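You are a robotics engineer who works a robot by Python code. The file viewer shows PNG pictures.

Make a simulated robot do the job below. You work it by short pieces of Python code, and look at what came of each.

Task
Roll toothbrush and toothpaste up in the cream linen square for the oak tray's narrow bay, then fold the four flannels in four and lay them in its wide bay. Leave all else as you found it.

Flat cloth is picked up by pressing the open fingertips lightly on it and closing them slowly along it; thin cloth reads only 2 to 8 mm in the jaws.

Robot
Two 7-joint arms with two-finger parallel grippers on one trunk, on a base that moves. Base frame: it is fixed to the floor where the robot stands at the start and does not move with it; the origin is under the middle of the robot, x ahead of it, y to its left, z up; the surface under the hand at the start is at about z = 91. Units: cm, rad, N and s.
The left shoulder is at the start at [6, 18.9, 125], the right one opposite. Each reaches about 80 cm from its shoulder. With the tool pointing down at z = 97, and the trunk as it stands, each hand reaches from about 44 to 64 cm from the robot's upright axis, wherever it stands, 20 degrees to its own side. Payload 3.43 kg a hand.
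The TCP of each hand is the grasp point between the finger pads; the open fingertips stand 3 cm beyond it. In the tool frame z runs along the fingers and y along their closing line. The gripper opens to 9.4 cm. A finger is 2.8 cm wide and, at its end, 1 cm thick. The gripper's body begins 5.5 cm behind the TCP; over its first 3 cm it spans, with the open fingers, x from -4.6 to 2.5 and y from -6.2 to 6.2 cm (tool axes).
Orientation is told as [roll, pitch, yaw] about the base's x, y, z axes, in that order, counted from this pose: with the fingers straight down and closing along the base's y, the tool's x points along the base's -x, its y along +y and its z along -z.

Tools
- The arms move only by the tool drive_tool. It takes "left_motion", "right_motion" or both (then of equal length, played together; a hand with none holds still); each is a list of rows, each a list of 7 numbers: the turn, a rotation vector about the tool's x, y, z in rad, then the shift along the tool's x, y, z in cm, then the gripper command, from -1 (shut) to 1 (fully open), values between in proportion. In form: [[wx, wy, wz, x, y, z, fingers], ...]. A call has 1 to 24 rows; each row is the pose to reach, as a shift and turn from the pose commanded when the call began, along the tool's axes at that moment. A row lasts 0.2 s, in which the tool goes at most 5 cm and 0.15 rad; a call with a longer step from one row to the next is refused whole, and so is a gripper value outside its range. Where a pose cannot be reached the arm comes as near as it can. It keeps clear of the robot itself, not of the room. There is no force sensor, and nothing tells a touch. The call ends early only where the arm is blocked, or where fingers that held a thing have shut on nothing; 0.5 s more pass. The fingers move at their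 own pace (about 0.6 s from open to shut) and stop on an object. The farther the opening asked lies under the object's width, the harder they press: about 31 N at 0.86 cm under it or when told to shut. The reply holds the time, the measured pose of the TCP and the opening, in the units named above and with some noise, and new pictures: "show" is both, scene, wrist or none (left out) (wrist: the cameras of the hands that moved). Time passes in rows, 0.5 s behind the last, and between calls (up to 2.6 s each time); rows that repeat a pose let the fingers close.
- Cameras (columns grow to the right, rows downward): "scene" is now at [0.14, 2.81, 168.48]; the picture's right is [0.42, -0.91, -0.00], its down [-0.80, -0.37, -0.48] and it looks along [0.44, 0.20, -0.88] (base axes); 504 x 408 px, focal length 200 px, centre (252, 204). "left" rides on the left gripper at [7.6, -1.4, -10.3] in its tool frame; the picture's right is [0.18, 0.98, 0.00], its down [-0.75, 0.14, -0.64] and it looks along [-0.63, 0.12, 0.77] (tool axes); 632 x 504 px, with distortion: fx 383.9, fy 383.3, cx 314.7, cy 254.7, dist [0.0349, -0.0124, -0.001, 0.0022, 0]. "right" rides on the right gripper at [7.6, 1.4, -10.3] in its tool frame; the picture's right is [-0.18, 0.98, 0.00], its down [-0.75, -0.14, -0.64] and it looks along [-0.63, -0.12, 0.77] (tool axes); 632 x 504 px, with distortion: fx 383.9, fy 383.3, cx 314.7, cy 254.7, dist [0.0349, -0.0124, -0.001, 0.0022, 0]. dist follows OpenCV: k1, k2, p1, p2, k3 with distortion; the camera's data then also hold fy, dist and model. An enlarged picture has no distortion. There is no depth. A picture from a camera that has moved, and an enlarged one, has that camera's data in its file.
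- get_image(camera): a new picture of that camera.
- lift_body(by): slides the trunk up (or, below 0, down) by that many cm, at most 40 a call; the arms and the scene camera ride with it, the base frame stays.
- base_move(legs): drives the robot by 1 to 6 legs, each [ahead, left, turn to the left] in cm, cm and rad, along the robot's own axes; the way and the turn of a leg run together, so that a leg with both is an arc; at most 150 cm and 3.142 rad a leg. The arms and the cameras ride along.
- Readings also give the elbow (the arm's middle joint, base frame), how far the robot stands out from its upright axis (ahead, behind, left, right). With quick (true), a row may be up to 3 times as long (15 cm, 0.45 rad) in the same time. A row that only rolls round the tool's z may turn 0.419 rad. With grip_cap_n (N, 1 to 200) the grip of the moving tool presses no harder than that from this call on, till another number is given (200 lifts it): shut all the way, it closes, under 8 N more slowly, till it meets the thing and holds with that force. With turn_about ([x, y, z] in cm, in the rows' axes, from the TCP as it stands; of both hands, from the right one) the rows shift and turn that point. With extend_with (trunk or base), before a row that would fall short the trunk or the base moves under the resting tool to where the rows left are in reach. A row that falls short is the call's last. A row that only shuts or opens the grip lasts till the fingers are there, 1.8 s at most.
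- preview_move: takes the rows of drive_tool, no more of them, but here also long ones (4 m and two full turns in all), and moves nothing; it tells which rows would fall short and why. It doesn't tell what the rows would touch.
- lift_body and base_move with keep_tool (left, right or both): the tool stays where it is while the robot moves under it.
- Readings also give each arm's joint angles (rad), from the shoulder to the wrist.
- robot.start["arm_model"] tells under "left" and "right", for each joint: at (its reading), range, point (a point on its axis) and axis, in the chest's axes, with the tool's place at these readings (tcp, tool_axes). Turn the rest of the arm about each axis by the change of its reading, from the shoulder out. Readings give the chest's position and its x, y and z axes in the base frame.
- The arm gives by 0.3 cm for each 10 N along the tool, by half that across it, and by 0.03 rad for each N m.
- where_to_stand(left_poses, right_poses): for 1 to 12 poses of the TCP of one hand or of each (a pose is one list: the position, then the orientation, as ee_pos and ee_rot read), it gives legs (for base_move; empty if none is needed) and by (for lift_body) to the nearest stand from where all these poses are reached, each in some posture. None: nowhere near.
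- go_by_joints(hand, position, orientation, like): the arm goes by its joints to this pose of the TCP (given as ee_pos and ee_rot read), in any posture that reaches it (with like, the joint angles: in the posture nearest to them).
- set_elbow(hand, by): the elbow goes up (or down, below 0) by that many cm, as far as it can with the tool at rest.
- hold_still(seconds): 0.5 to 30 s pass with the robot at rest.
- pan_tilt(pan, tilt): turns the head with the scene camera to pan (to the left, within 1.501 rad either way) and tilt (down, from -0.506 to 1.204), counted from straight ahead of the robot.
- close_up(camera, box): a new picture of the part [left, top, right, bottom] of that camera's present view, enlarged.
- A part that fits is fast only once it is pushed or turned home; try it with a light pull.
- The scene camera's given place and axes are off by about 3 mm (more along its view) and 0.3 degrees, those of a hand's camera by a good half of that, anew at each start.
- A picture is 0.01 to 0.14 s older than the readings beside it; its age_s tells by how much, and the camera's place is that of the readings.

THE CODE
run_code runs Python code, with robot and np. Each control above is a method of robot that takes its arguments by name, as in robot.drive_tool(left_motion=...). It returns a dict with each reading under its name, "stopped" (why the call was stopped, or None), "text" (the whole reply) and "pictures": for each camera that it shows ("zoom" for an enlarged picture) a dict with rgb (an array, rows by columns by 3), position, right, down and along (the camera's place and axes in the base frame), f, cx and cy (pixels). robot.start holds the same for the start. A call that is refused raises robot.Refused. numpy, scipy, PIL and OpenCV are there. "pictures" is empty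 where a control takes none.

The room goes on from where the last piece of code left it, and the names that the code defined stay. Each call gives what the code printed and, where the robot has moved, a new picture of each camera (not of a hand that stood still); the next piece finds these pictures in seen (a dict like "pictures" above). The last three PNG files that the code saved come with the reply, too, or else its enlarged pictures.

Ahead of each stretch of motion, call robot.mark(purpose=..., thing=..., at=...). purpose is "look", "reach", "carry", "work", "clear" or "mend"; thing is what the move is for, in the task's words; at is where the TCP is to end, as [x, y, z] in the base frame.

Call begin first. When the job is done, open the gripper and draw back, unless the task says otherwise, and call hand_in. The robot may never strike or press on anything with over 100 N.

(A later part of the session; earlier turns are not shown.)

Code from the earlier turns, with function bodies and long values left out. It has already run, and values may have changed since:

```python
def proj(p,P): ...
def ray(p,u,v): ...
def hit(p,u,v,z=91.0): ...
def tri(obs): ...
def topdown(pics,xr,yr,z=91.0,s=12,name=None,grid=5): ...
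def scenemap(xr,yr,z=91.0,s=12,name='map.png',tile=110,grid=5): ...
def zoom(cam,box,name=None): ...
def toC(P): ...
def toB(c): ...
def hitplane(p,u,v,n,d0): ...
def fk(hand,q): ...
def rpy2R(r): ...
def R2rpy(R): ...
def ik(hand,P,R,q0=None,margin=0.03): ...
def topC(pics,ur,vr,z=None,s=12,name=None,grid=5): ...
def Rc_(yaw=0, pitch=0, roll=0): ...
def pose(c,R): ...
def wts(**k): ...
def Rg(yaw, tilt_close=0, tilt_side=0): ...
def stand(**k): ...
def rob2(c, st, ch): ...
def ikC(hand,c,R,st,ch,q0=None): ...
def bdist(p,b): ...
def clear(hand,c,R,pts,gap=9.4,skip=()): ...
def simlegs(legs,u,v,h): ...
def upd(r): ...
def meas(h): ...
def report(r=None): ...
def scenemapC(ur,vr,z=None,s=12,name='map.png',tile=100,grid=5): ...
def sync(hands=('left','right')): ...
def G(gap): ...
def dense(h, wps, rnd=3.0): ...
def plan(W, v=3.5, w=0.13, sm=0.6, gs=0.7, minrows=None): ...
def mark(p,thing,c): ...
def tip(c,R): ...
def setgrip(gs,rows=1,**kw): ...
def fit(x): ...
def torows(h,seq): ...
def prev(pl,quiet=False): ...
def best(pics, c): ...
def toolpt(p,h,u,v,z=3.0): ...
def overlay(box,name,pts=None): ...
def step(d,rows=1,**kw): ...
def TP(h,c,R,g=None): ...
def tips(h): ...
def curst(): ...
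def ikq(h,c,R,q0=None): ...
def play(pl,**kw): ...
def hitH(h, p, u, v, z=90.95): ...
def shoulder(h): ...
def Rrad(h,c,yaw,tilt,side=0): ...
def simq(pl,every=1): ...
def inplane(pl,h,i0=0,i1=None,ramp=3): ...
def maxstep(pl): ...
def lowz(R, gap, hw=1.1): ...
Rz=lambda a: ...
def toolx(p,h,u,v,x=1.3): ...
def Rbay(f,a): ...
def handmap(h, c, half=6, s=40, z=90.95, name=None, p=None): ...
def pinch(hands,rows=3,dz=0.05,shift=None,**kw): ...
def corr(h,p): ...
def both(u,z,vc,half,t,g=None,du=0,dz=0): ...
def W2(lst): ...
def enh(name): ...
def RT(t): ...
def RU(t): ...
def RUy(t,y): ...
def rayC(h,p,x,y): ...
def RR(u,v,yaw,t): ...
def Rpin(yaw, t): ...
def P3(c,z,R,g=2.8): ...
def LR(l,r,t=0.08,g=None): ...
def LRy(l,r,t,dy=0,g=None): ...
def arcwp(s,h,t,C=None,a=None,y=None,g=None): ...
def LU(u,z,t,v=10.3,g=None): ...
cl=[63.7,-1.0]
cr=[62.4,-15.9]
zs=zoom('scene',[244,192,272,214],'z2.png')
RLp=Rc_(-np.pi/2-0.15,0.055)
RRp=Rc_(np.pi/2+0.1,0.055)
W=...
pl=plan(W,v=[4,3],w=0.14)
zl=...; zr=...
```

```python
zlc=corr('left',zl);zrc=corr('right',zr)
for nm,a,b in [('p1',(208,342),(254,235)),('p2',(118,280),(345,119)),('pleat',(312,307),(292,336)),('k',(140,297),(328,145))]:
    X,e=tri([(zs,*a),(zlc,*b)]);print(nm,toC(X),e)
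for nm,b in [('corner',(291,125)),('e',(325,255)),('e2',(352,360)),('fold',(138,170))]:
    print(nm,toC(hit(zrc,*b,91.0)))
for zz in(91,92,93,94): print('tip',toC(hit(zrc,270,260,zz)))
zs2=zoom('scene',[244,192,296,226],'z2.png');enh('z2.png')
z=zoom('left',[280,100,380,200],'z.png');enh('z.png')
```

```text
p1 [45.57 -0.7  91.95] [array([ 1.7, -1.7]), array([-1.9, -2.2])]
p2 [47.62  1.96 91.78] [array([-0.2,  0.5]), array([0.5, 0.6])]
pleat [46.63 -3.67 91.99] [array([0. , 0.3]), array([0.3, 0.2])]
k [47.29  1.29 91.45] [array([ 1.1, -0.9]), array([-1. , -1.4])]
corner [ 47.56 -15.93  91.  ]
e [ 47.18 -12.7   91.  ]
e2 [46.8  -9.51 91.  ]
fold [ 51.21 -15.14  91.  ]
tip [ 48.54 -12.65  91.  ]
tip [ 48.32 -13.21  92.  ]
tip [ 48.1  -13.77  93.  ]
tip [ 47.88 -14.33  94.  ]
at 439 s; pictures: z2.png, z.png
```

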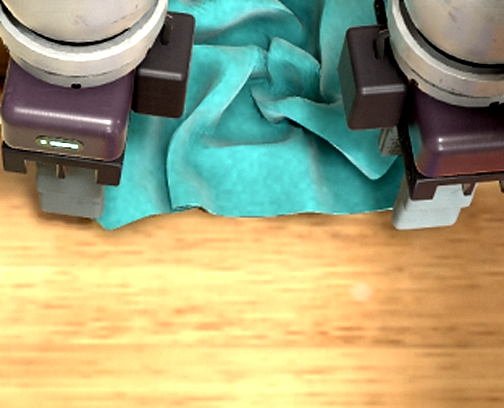

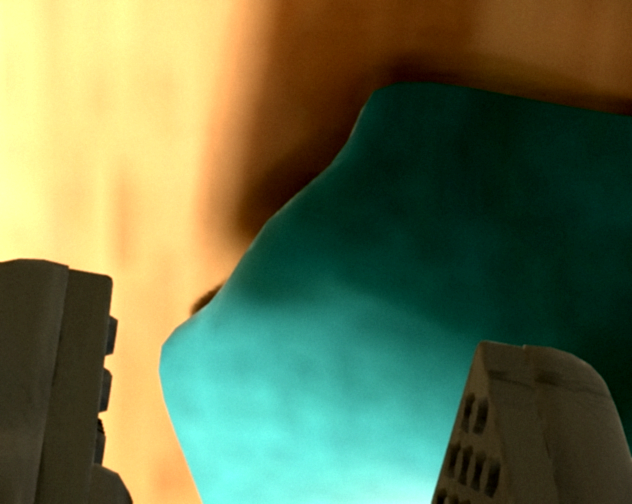

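```python
RLp=Rc_(-np.pi/2+0.2,0.055);RRp=Rc_(np.pi/2+0.11,0.055)
cl=[46.8,-1.5];cr=[48.3,-14.5]
mark('reach','teal flannel',[cl[0],cl[1],94])
W={'left':[TP('left',[46.6,-1.0,94.6],RLp,G(2.8)),TP('left',cl+[93.6],RLp,G(2.8)),TP('left',cl+[91.8],RLp,G(2.8)),TP('left',cl+[90.75],RLp,G(2.8))],
   'right':[TP('right',[45.2,-14.9,93.6],RRp,G(2.8)),TP('right',[45.4,-14.85,91.55],RRp,G(2.8)),TP('right',cr+[91.5],RRp,G(2.8)),TP('right',cr+[90.75],RRp,G(2.8))]}
pl=plan(W,v=[1.5,1.4,1.1,0.6],w=0.13,sm=0.4)
if prev(pl,True):
    r=play(pl)
    zl=zoom('left',[200,70,440,260],'z.png');enh('z.png');zr=zoom('right',[170,70,430,280],'z3.png');enh('z3.png')
    zs2=zoom('scene',[244,192,296,226],'z2.png');enh('z2.png')
```

```text
left 10 rows; err [ 0.   -0.11  0.24] rot 0.008 gap 2.88 J5,6,7 [-0.08, 0.414, -0.794]
right 10 rows; err [-0.02 -0.02  0.1 ] rot 0.003 gap 2.66 J5,6,7 [-0.01, 0.211, -1.581]
at 441 s; pictures: scene, right, left, z.png, z3.png, z2.png
```

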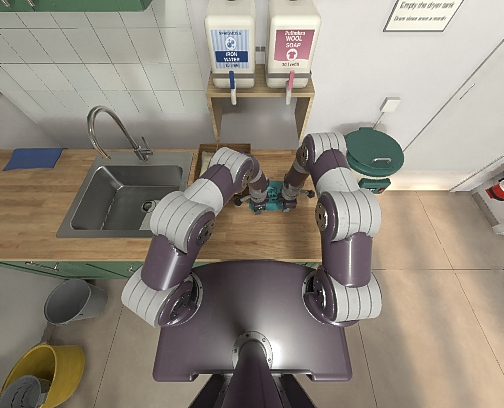

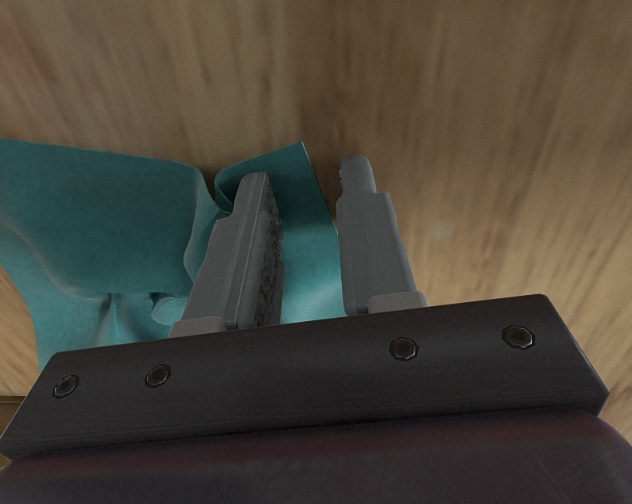

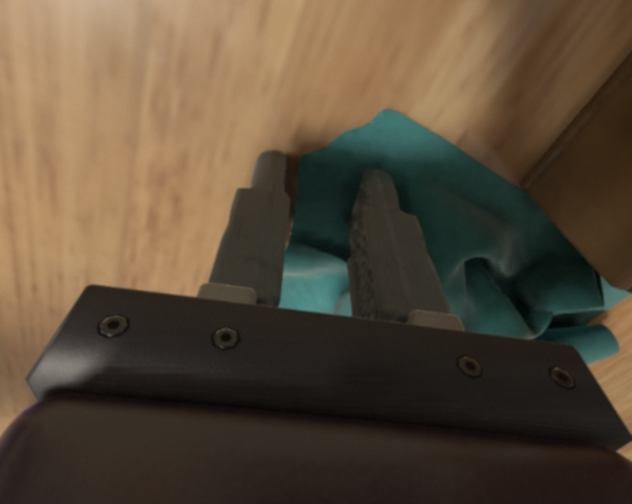

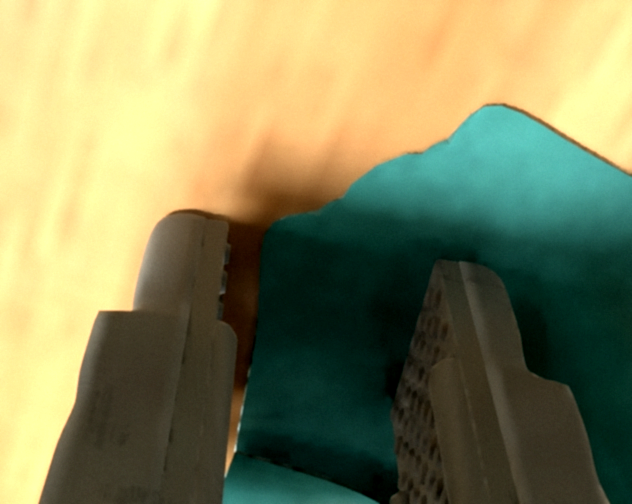

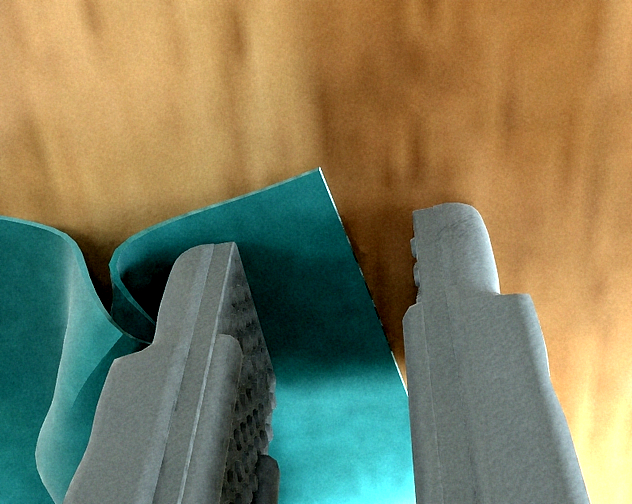

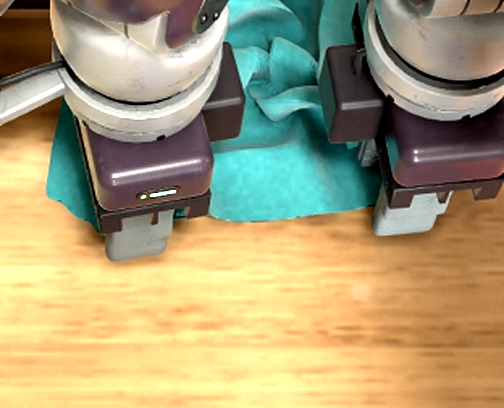

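```python
mark('work','teal flannel',[47.7,-1.3,94])
r=pinch(['left','right'],rows=3,dz=0.0,shift={'left':[0.9,0.25,0.05],'right':[0.9,0.05,-0.06]},grip_cap_n=30)
z=zoom('left',[230,90,420,280],'z.png');enh('z.png');z=zoom('right',[210,90,400,280],'z3.png');enh('z3.png');print(tips('left'),tips('right'))
zs2=zoom('scene',[244,192,296,226],'z2.png');enh('z2.png')
```

```text
left 4 rows; err [-0.11 -0.1   0.18] rot 0.005 gap 0.42 J5,6,7 [-0.063, 0.433, -0.826]
right 4 rows; err [-0.13 -0.08  0.13] rot 0.008 gap 0.45 J5,6,7 [0.007, 0.237, -1.604]
[47.59 -1.35 90.98] [ 49.07 -14.51  90.82]
at 443 s; pictures: scene, right, left, z.png, z3.png, z2.png
```

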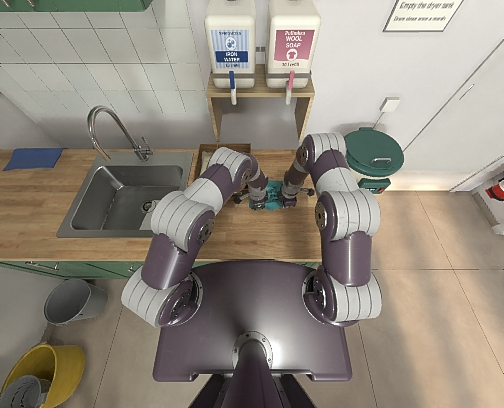

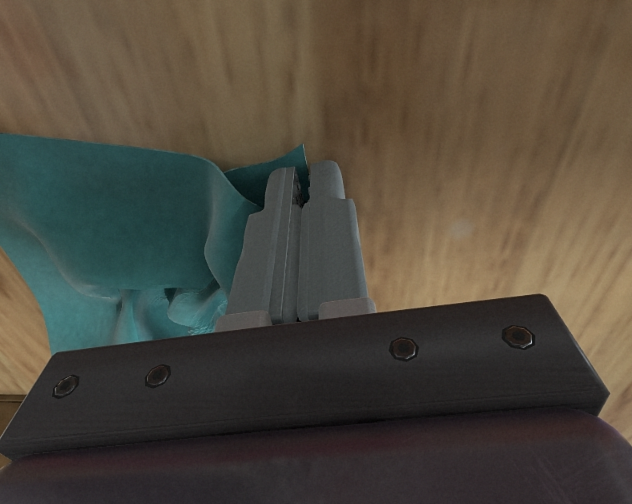

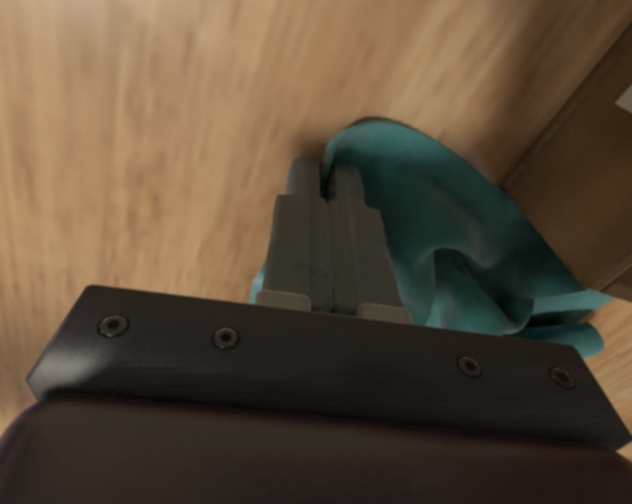

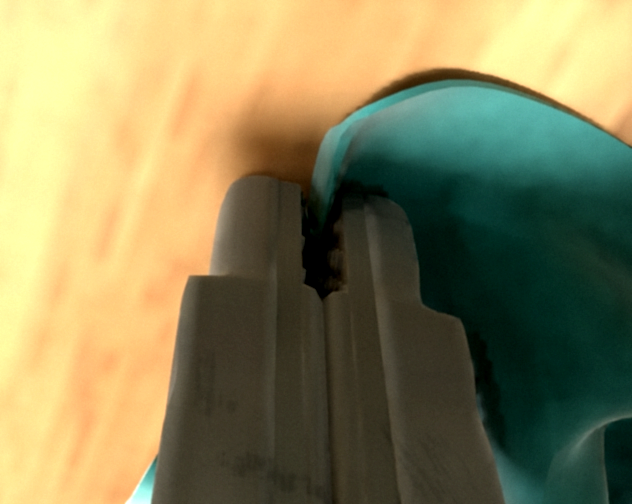

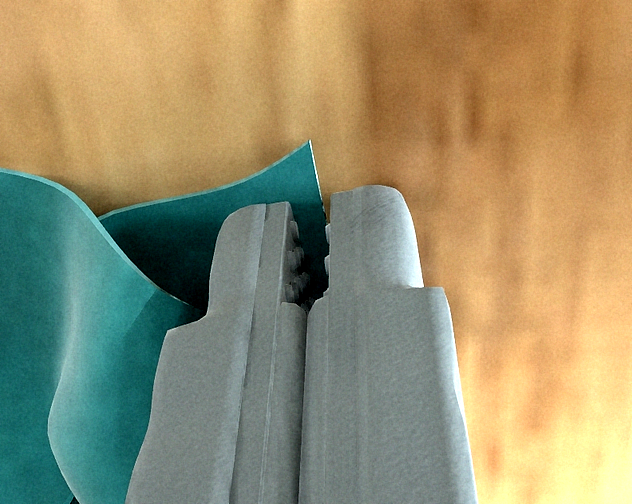

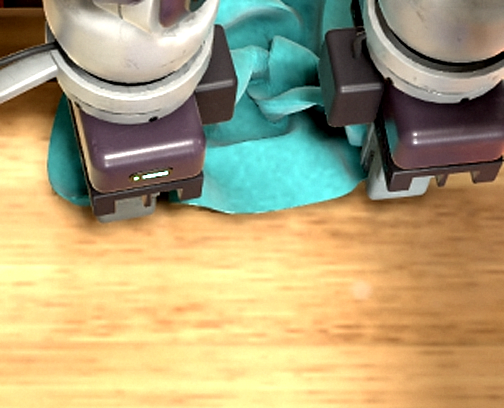

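```python
r=step({'left':[0,0.5,2.2],'right':[0,-0.5,2.2]},rows=2)
z=zoom('left',[230,90,420,280],'z.png');enh('z.png');z=zoom('right',[210,90,400,280],'z3.png');enh('z3.png');print(tips('left'),tips('right'))
zs2=zoom('scene',[244,192,296,226],'z2.png');enh('z2.png')
```

```text
left 2 rows; err [-0.07 -0.04 -0.05] rot 0.006 gap 0.42 J5,6,7 [-0.061, 0.443, -0.838]
right 2 rows; err [-0.08 -0.04 -0.05] rot 0.009 gap 0.1 J5,6,7 [0.012, 0.258, -1.621]
[47.62 -0.79 92.95] [ 49.11 -14.97  92.84]
at 444 s; pictures: scene, right, left, z.png, z3.png, z2.png
```

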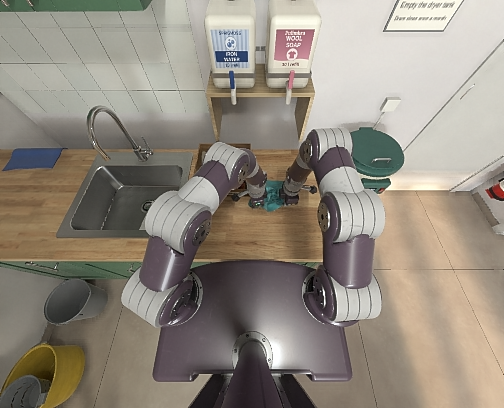

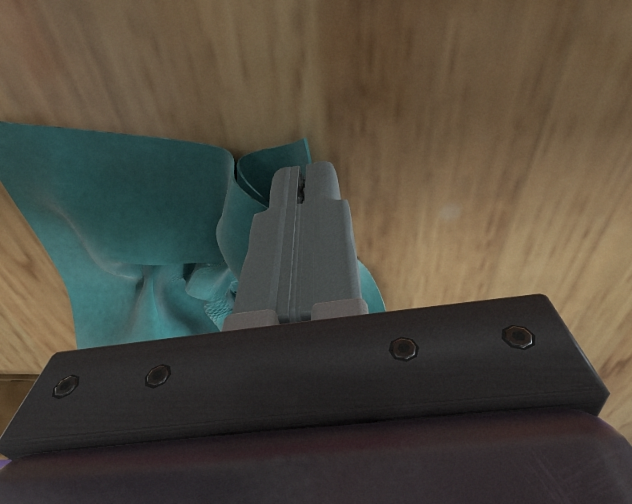

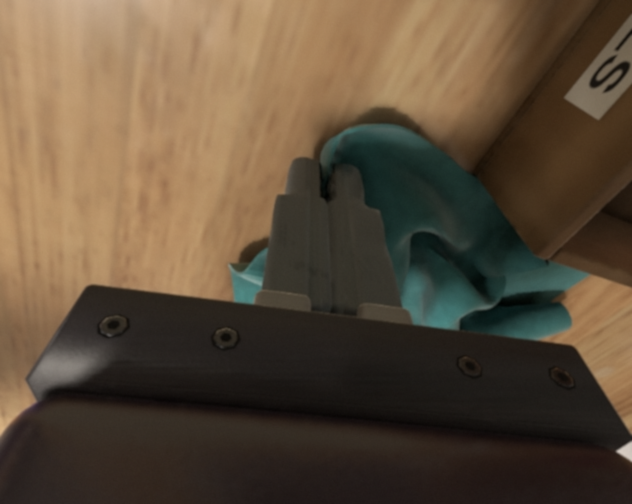

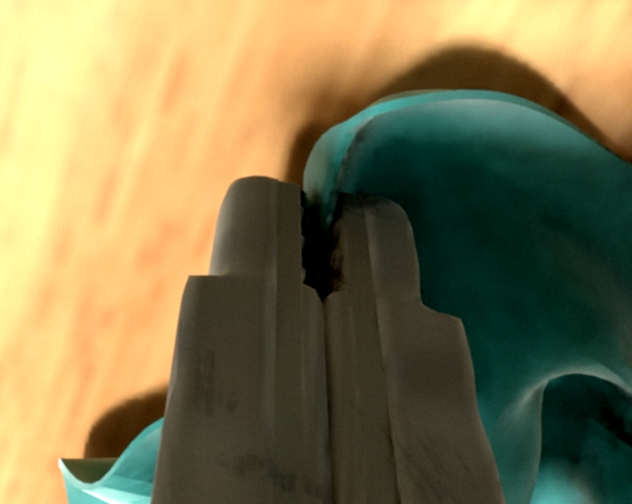

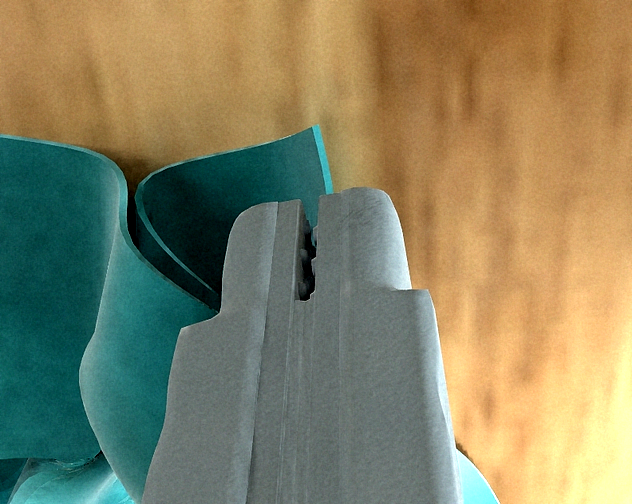

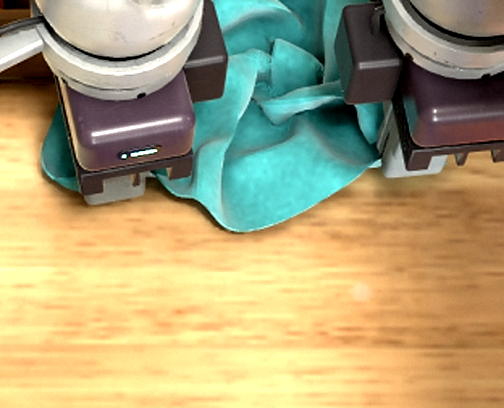

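```python
mark('mend','teal flannel',[49.5,-14.9,94])
pl=plan({'right':[TP('right',[48.3,-15.0,92.6],Rc_(np.pi/2+0.11,0.02),G(2.8))]},v=1,gs=0.3)
r=play(pl)
handmap('right',(50,-15),half=4,s=70,z=91.0,name='h2.png')
z=zoom('right',[170,70,430,280],'z3.png');enh('z3.png')
```

```text
right 4 rows; err [-0.08  0.01 -0.06] rot 0.007 gap 2.82 J5,6,7 [0.003, 0.278, -1.606]
at 445 s; pictures: scene, right, h2.png, z3.png
```

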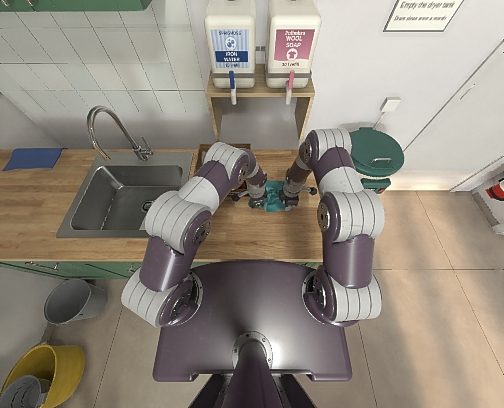

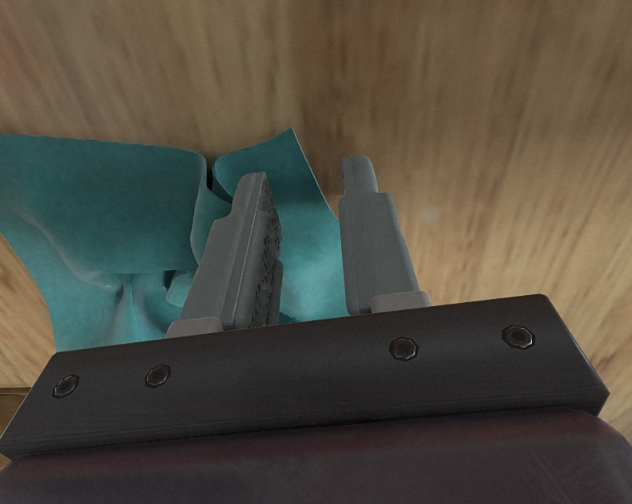

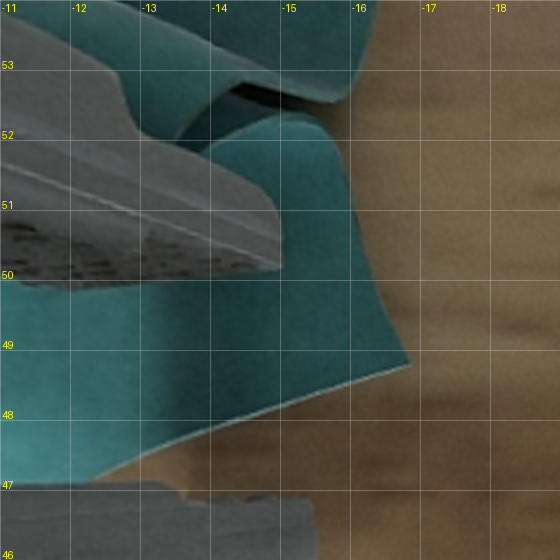

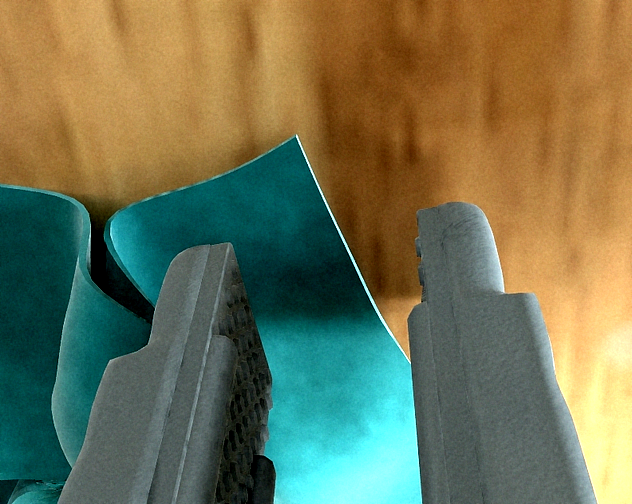

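```python
RRp=Rc_(np.pi/2+0.3,0.02);cr=[49.05,-14.8]
pl=plan({'right':[TP('right',[48.6,-14.95,91.6],RRp,G(2.8)),TP('right',cr+[91.35],RRp,G(2.8)),TP('right',cr+[90.6],RRp,G(2.8))]},v=[1,0.7,0.6],sm=0.4)
r=play(pl)
r=pinch(['right'],rows=3,dz=0.0,shift={'right':[0.7,0.2,0.0]},grip_cap_n=30)
z=zoom('right',[210,90,400,280],'z3.png');enh('z3.png');print(tips('right'))
```

```text
right 5 rows; err [-0.04 -0.03  0.22] rot 0.007 gap 2.78 J5,6,7 [0.014, 0.29, -1.803]
right 4 rows; err [-0.07 -0.04  0.24] rot 0.008 gap 0.35 J5,6,7 [0.012, 0.312, -1.801]
[ 49.69 -14.61  90.84]
at 448 s; pictures: scene, right, z3.png
```

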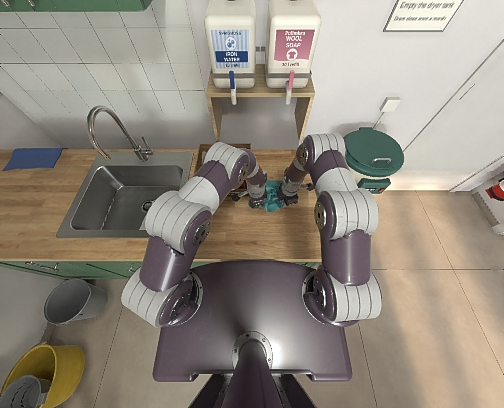

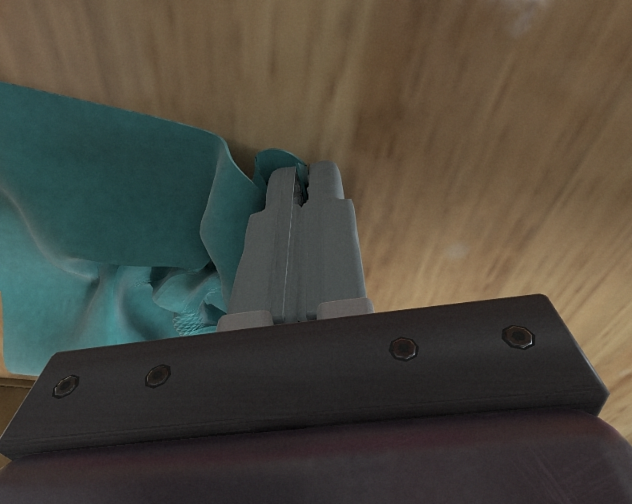

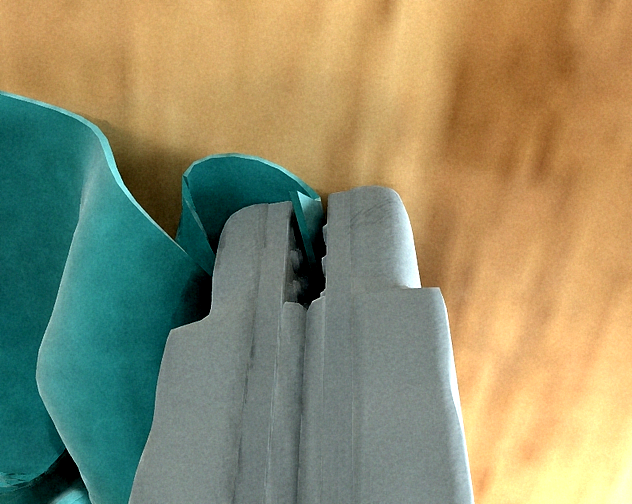

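```python
mark('work','teal flannel',[42,4,115])
pl=plan(W2([both(48.5,97,-7.8,7.4,.05,du=-0.7),both(47,106,-7,8.2,.06),both(42,115,-4,8.6,.08)]),v=[2,2.6,2.8])
if prev(pl,True):
    r=play(pl)
    zs=zoom('scene',[215,165,315,246],'z2.png');enh('z2.png')
print(tips('left'),tips('right'))
```

```text
left 12 rows; err [-0.06 -0.01 -0.1 ] rot 0.006 gap 0.42 J5,6,7 [0.003, 0.677, -1.168]
right 12 rows; err [-0.06 -0.13 -0.03] rot 0.004 gap 0.19 J5,6,7 [0.005, 0.578, -1.421]
[ 41.92   4.59 114.9 ] [ 41.93 -12.72 114.97]
at 451 s; pictures: scene, right, left, z2.png
```

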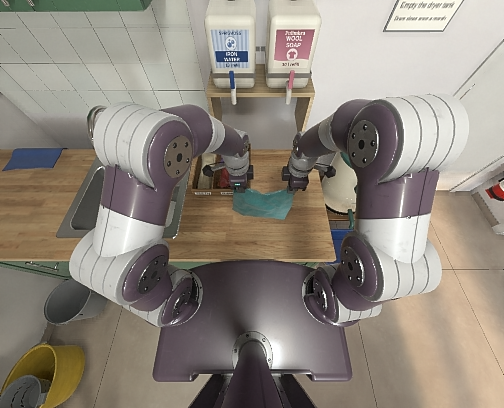

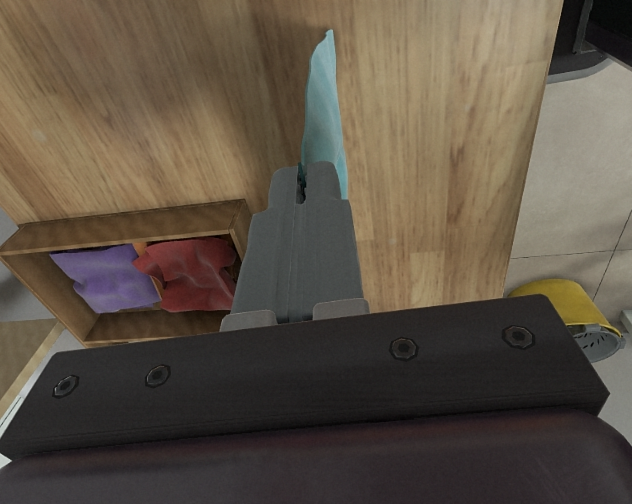

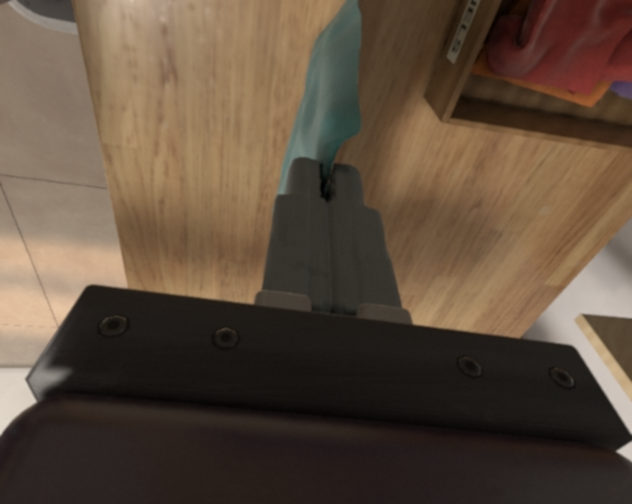

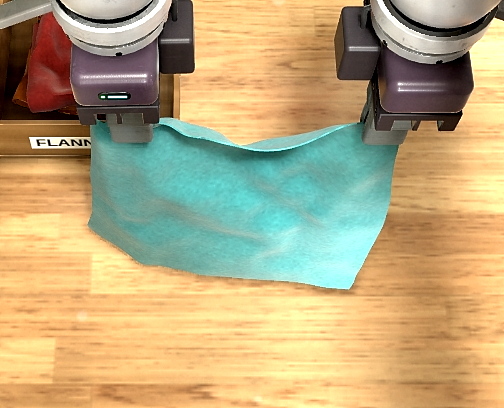

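```python
hf=9.25;vc=-5
mark('work','teal flannel',[33,4.2,118.6])
pl=plan(W2([both(33,115.8,vc,hf,-.12)]),v=1.6,w=0.06)
if prev(pl,True):
    r=play(pl)
print(tips('left'),tips('right'))
```

```text
left 7 rows; err [-0.04  0.01 -0.02] rot 0.005 gap 0.42 J5,6,7 [0.005, 0.84, -1.04]
right 7 rows; err [-0.19 -0.13 -0.08] rot 0.007 gap 0.19 J5,6,7 [0.003, 0.73, -1.429]
[ 32.96   4.24 115.78] [ 32.82 -14.37 115.72]
at 453 s; pictures: scene, right, left
```

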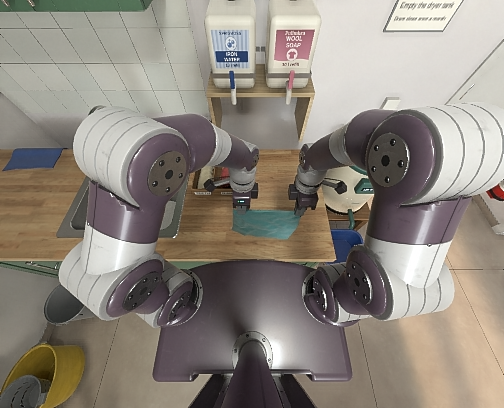

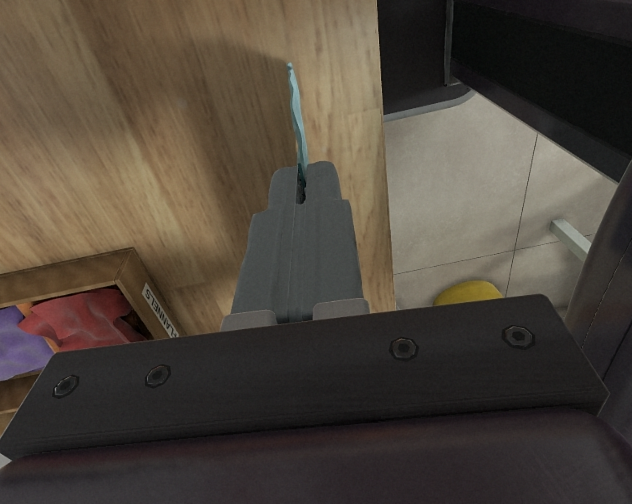

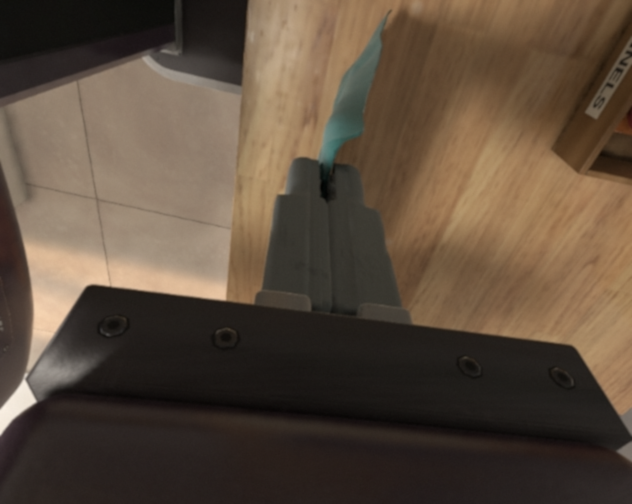

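```python
zs=zoom('scene',[220,195,310,250],'z2.png');enh('z2.png')
zl=zoom('left',[200,0,440,220],'z.png');enh('z.png');zr=zoom('right',[190,0,430,220],'z3.png');enh('z3.png')
```

```text
at 455 s; pictures: z2.png, z.png, z3.png
```

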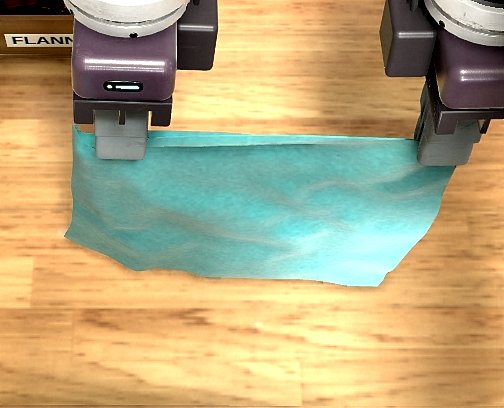

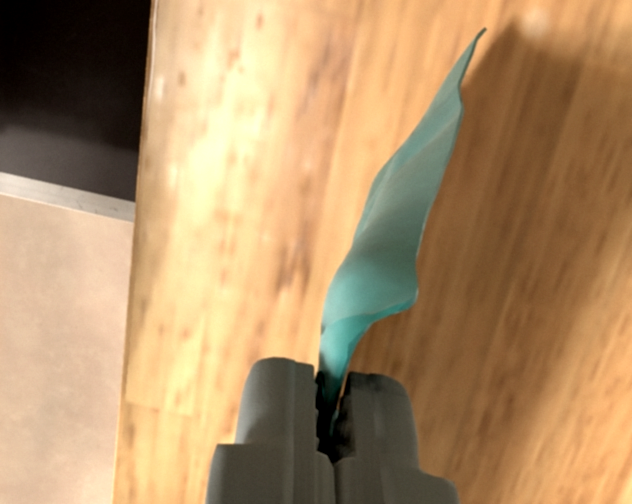

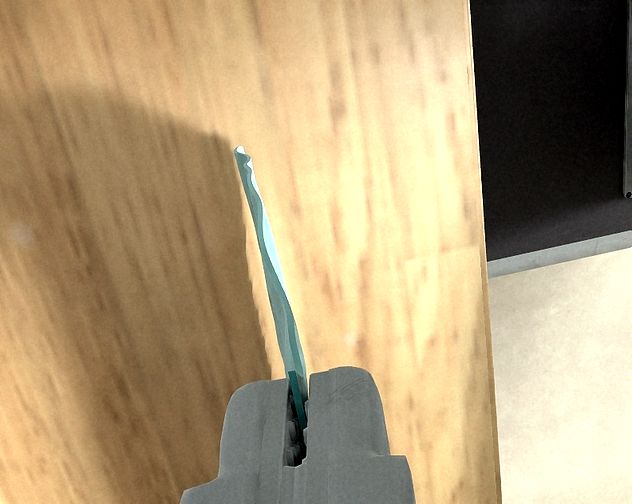

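```python
zlc=corr('left',zl);zrc=corr('right',zr)
X,e=tri([(zs,64,236),(zlc,486,29)]);print('BL',toC(X),e)
X,e=tri([(zs,380,286),(zrc,238,148)]);print('BR',toC(X),e)
X,e=tri([(zs,74,125),(zlc,416,298)]);print('TL',toC(X),e)
```

```text
BL [35.9   9.5  95.08] [array([ 0.2, -0.1]), array([-0. , -0.6])]
BR [ 33.24 -14.29  92.41] [array([-3.4, -3.7]), array([ 5.5, -8.9])]
TL [ 33.98   6.92 116.22] [array([ 0.4, -0.4]), array([-0.8, -1.8])]
at 455 s; pictures: none, as the robot has not moved
```

```python
vl,vr=4.15,-14.15
def D2(u,z,t,dz=2.4,du=0): return LRy([u+du,vl,z-dz],[u,vr,z],t)
mark('work','teal flannel',[51,4.2,103])
pl=plan(W2([D2(33.5,115.6,-.12,1.8),D2(36,114.2,-.12,2.4,.5),D2(39.5,112.5,-.1,2.4,.5),D2(43.5,110.4,-.06),D2(47,107.8,-.03,2.3),D2(50,105,0,2.2,-.4),D2(52,102.6,.02,2.1,-.8)]),v=1.7)
if prev(pl,True):
    r=play(pl)
    _=scenemapC((28,58),(-22,16),s=22,name='map.png',grid=2)
```

```text
left 17 rows; err [-0.04 -0.05 -0.03] rot 0.007 gap 0.42 J5,6,7 [-0.009, 0.635, -1.222]
right 17 rows; err [-0.08 -0.06 -0.06] rot 0.002 gap 0.19 J5,6,7 [0.0, 0.559, -1.482]
at 459 s; pictures: scene, right, left, map.png
```

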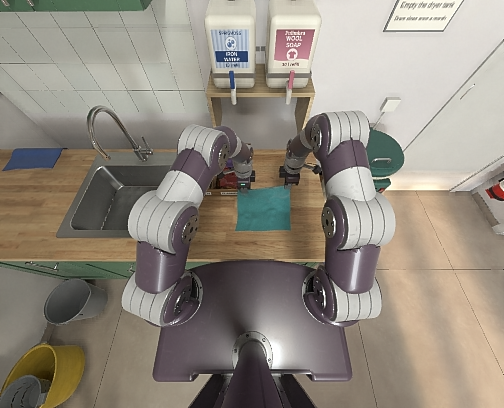

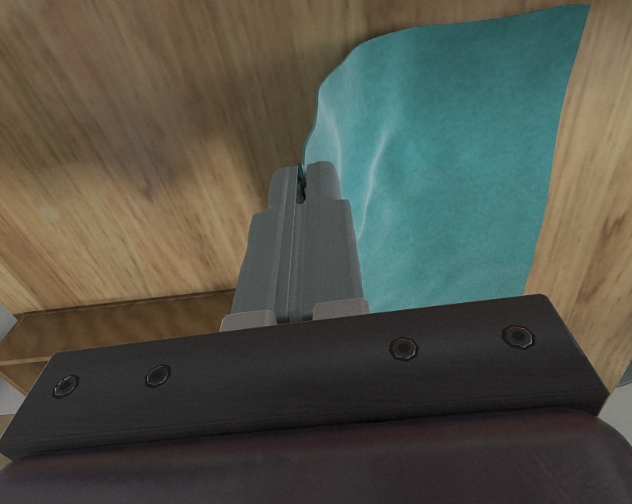

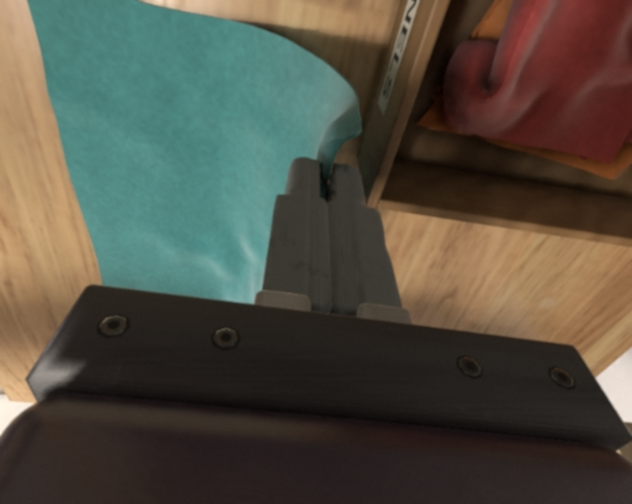

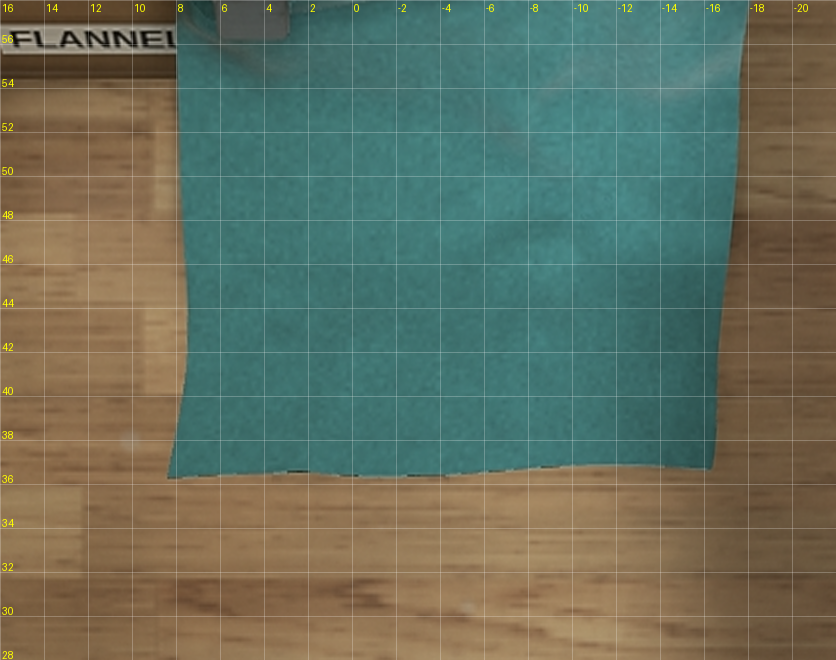

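```python
vl,vr=3.8,-14.55
mark('work','teal flannel',[38.4,3.8,94.8])
pl=plan(W2([LRy([48.6,vl,99.6],[48,vr,101.0],.12),LRy([43,vl,96.4],[41.6,vr,97.2],.35,-.05),LRy([40.6,vl,93.3],[38.7,vr,93.4],.55,-.1),LRy([39.9,vl,92.4],[37.9,vr,92.3],.55,-.1)]),v=1.8,w=0.1)
pl=inplane(inplane(pl,'left'),'right')
if prev(pl,True):
    r=play(pl)
    z=zoom('left',[130,0,500,300],'z.png');enh('z.png');z=zoom('right',[130,0,500,300],'z3.png');enh('z3.png')
    _=scenemapC((28,58),(-22,16),s=22,name='map.png',grid=2)
```

```text
left 12 rows; err [-0.04 -0.03 -0.04] rot 0.007 gap 0.42 J5,6,7 [0.007, -0.689, -1.229]
right 12 rows; err [-0.06 -0.01 -0.07] rot 0.006 gap 0.19 J5,6,7 [-0.012, -0.895, -1.346]
at 462 s; pictures: scene, right, left, z.png, z3.png, map.png
```

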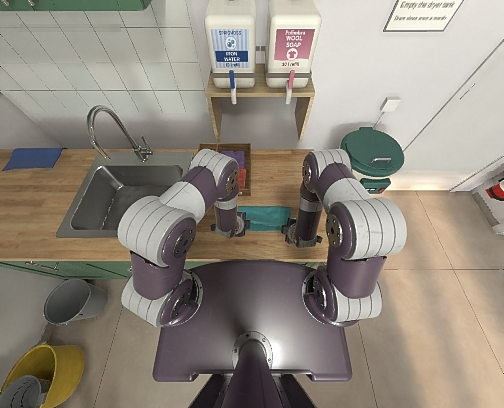

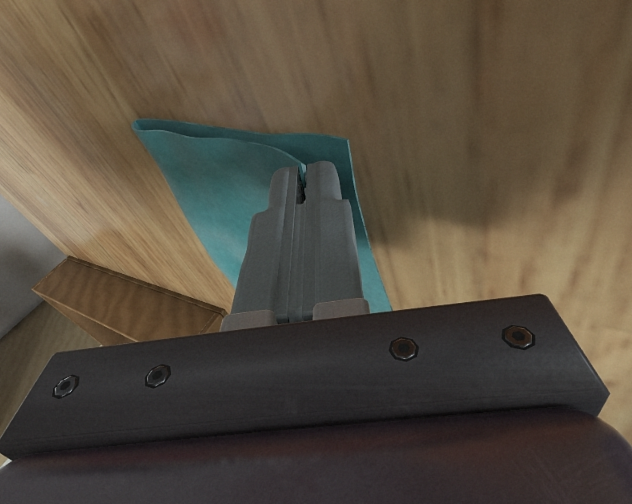

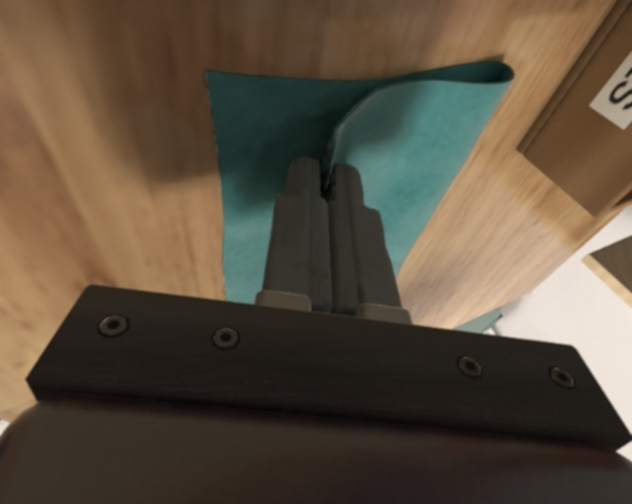

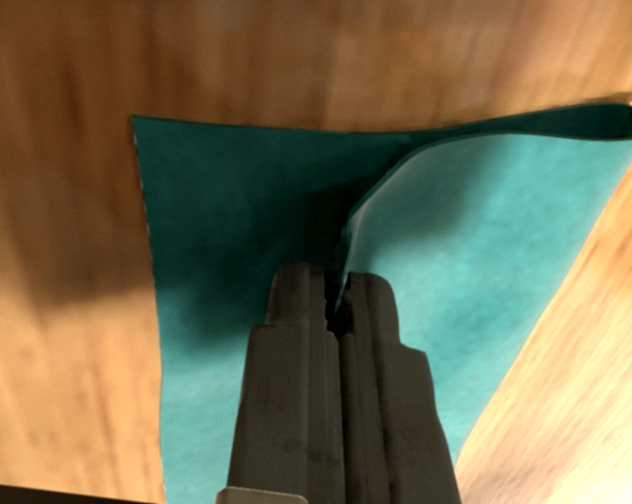

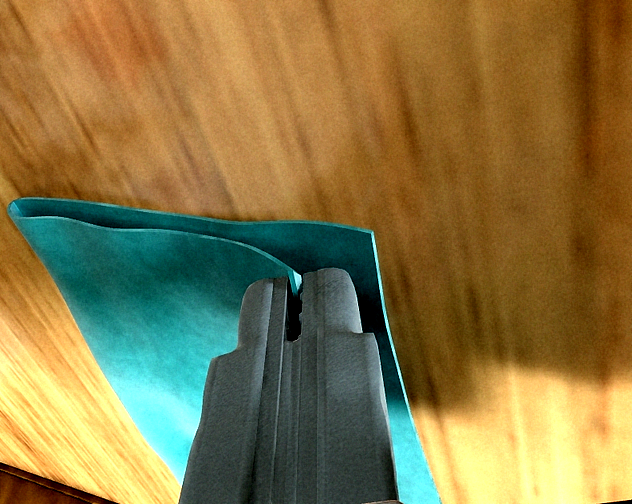

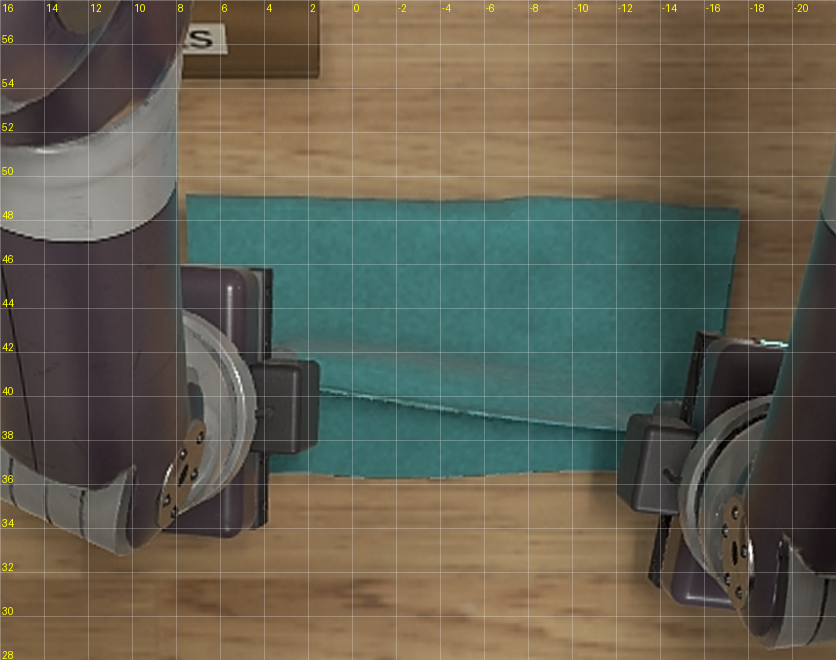

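```python
mark('clear','teal flannel',[38,4,100])
pl=plan(W2([LRy([38.5,3.9,92.3],[37.8,-14.6,92.2],.55,-.04)]),v=0.8,sm=0.4)
pl=inplane(inplane(pl,'left'),'right');r=play(pl)
pl=plan(W2([LRy([38.2,4.0,92.4],[37.6,-14.6,92.4],.55,-.04,G(1.6)),LRy([35.6,4.9,93.0],[35.2,-14.9,93.2],.55,-.04,G(1.8)),LRy([35,6,98],[35,-18,99],.35,0,G(2.8)),LRy([38,9,104],[38,-26,108],.08,0,G(2.8))]),v=[1,1.3,3,4],gs=0.6,minrows=[3,1,1,1])
pl=inplane(inplane(pl,'left'),'right')
if prev(pl,True):
    r=play(pl)
    _=scenemapC((28,58),(-22,16),s=26,name='map.png',grid=2)
```

```text
left 3 rows; err [ 0.01 -0.02  0.  ] rot 0.006 gap 0.42 J5,6,7 [0.012, -0.726, -1.152]
right 3 rows; err [-0.13 -0.   -0.03] rot 0.008 gap 0.19 J5,6,7 [-0.01, -0.909, -1.407]
left 12 rows; err [-0.   -0.01 -0.04] rot 0.004 gap 2.66 J5,6,7 [-0.019, 0.229, -1.22]
right 12 rows; err [-0.07 -0.   -0.13] rot 0.005 gap 2.72 J5,6,7 [0.021, 0.241, -1.85]
at 468 s; pictures: scene, right, left, map.png
```

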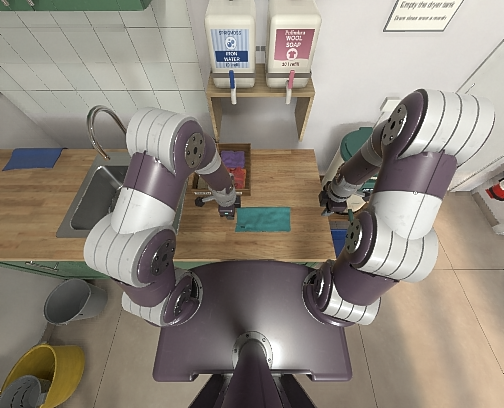

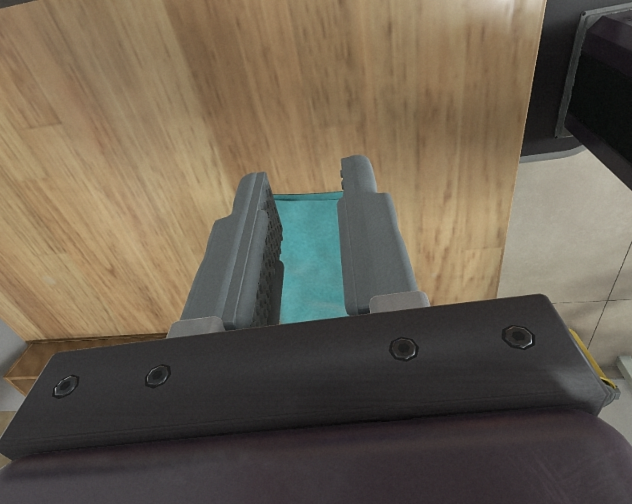

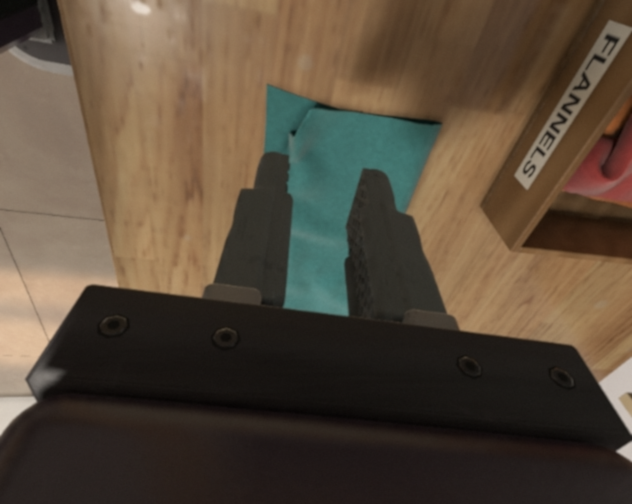

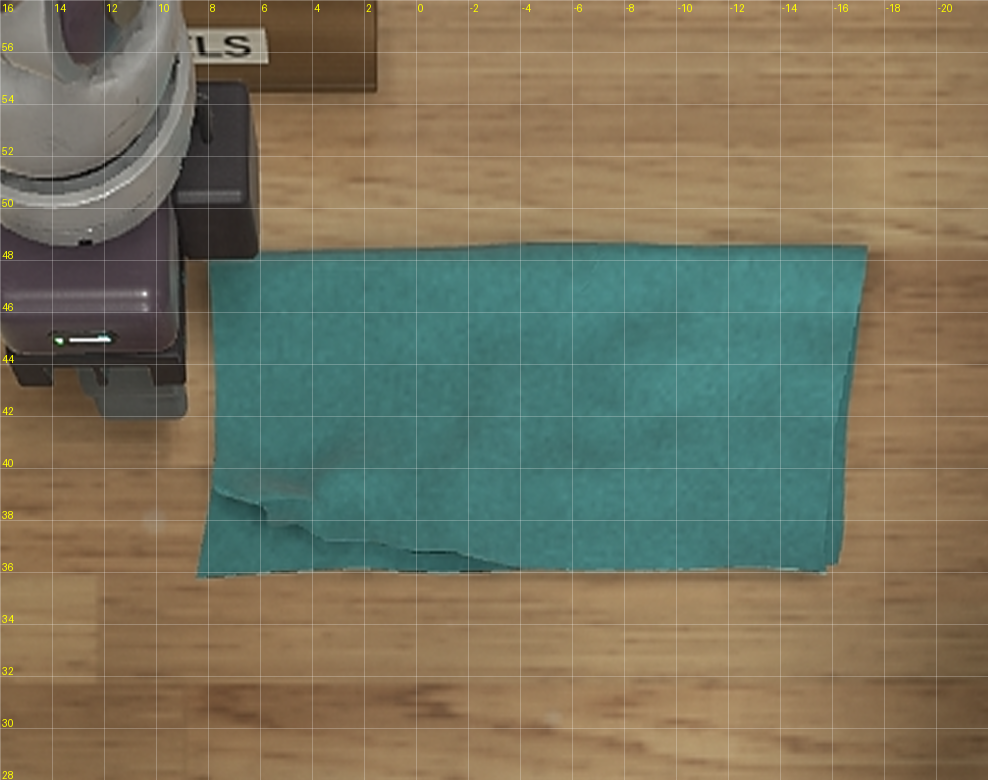

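```python
c=np.array([41.8,-4.3]);Rp=Rc_(0.0,0.0)
mark('reach','teal flannel',[c[0],c[1],94])
pl=plan({'left':[TP('left',[41,-2,98],Rc_(-0.25,0.02),G(4.8)),TP('left',[c[0],c[1],93],Rp,G(4.8)),TP('left',[c[0],c[1],91.8],Rp,G(4.8)),TP('left',[c[0],c[1],90.85],Rp,G(4.8))]},v=[3.5,2.2,1.2,0.6],w=0.14)
if prev(pl,True):
    r=play(pl);print(tips('left'))
    z=zoom('left',[160,40,480,290],'z.png');enh('z.png')
```

```text
left 16 rows; err [ 0.06 -0.03  0.19] rot 0.004 gap 4.77 J5,6,7 [-0.005, 0.389, 0.611]
[41.86 -4.32 91.04]
at 472 s; pictures: scene, left, z.png
```

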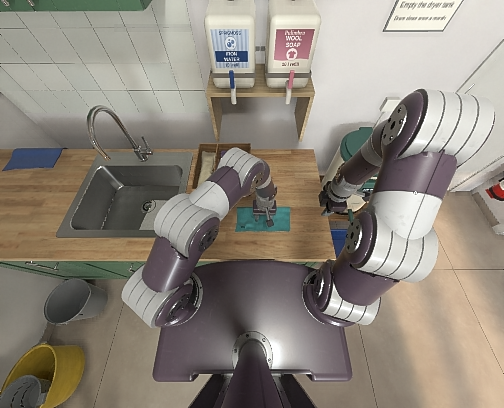

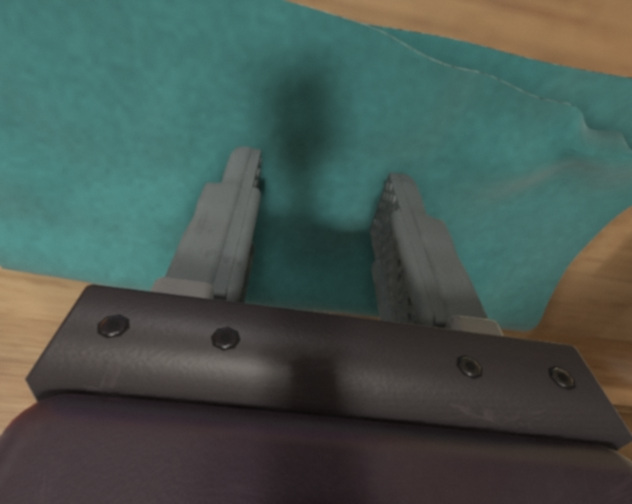

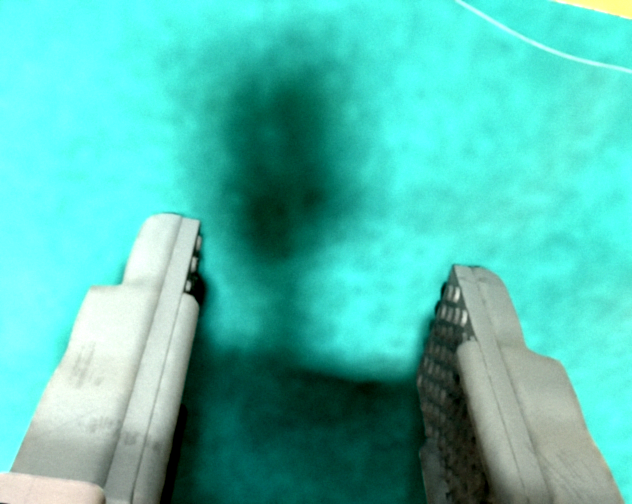

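```python
mark('work','teal flannel',[c[0],c[1],94])
r=pinch(['left'],rows=7,dz=0.0,grip_cap_n=30)
z=zoom('left',[160,0,500,270],'z.png');enh('z.png');print(tips('left'))
_=scenemapC((28,58),(-22,16),s=26,name='map.png',grid=2)
```

```text
left 8 rows; err [ 0.03 -0.08  0.17] rot 0.006 gap 0.8 J5,6,7 [-0.016, 0.387, 0.625]
[41.84 -4.37 91.02]
at 475 s; pictures: scene, left, z.png, map.png
```

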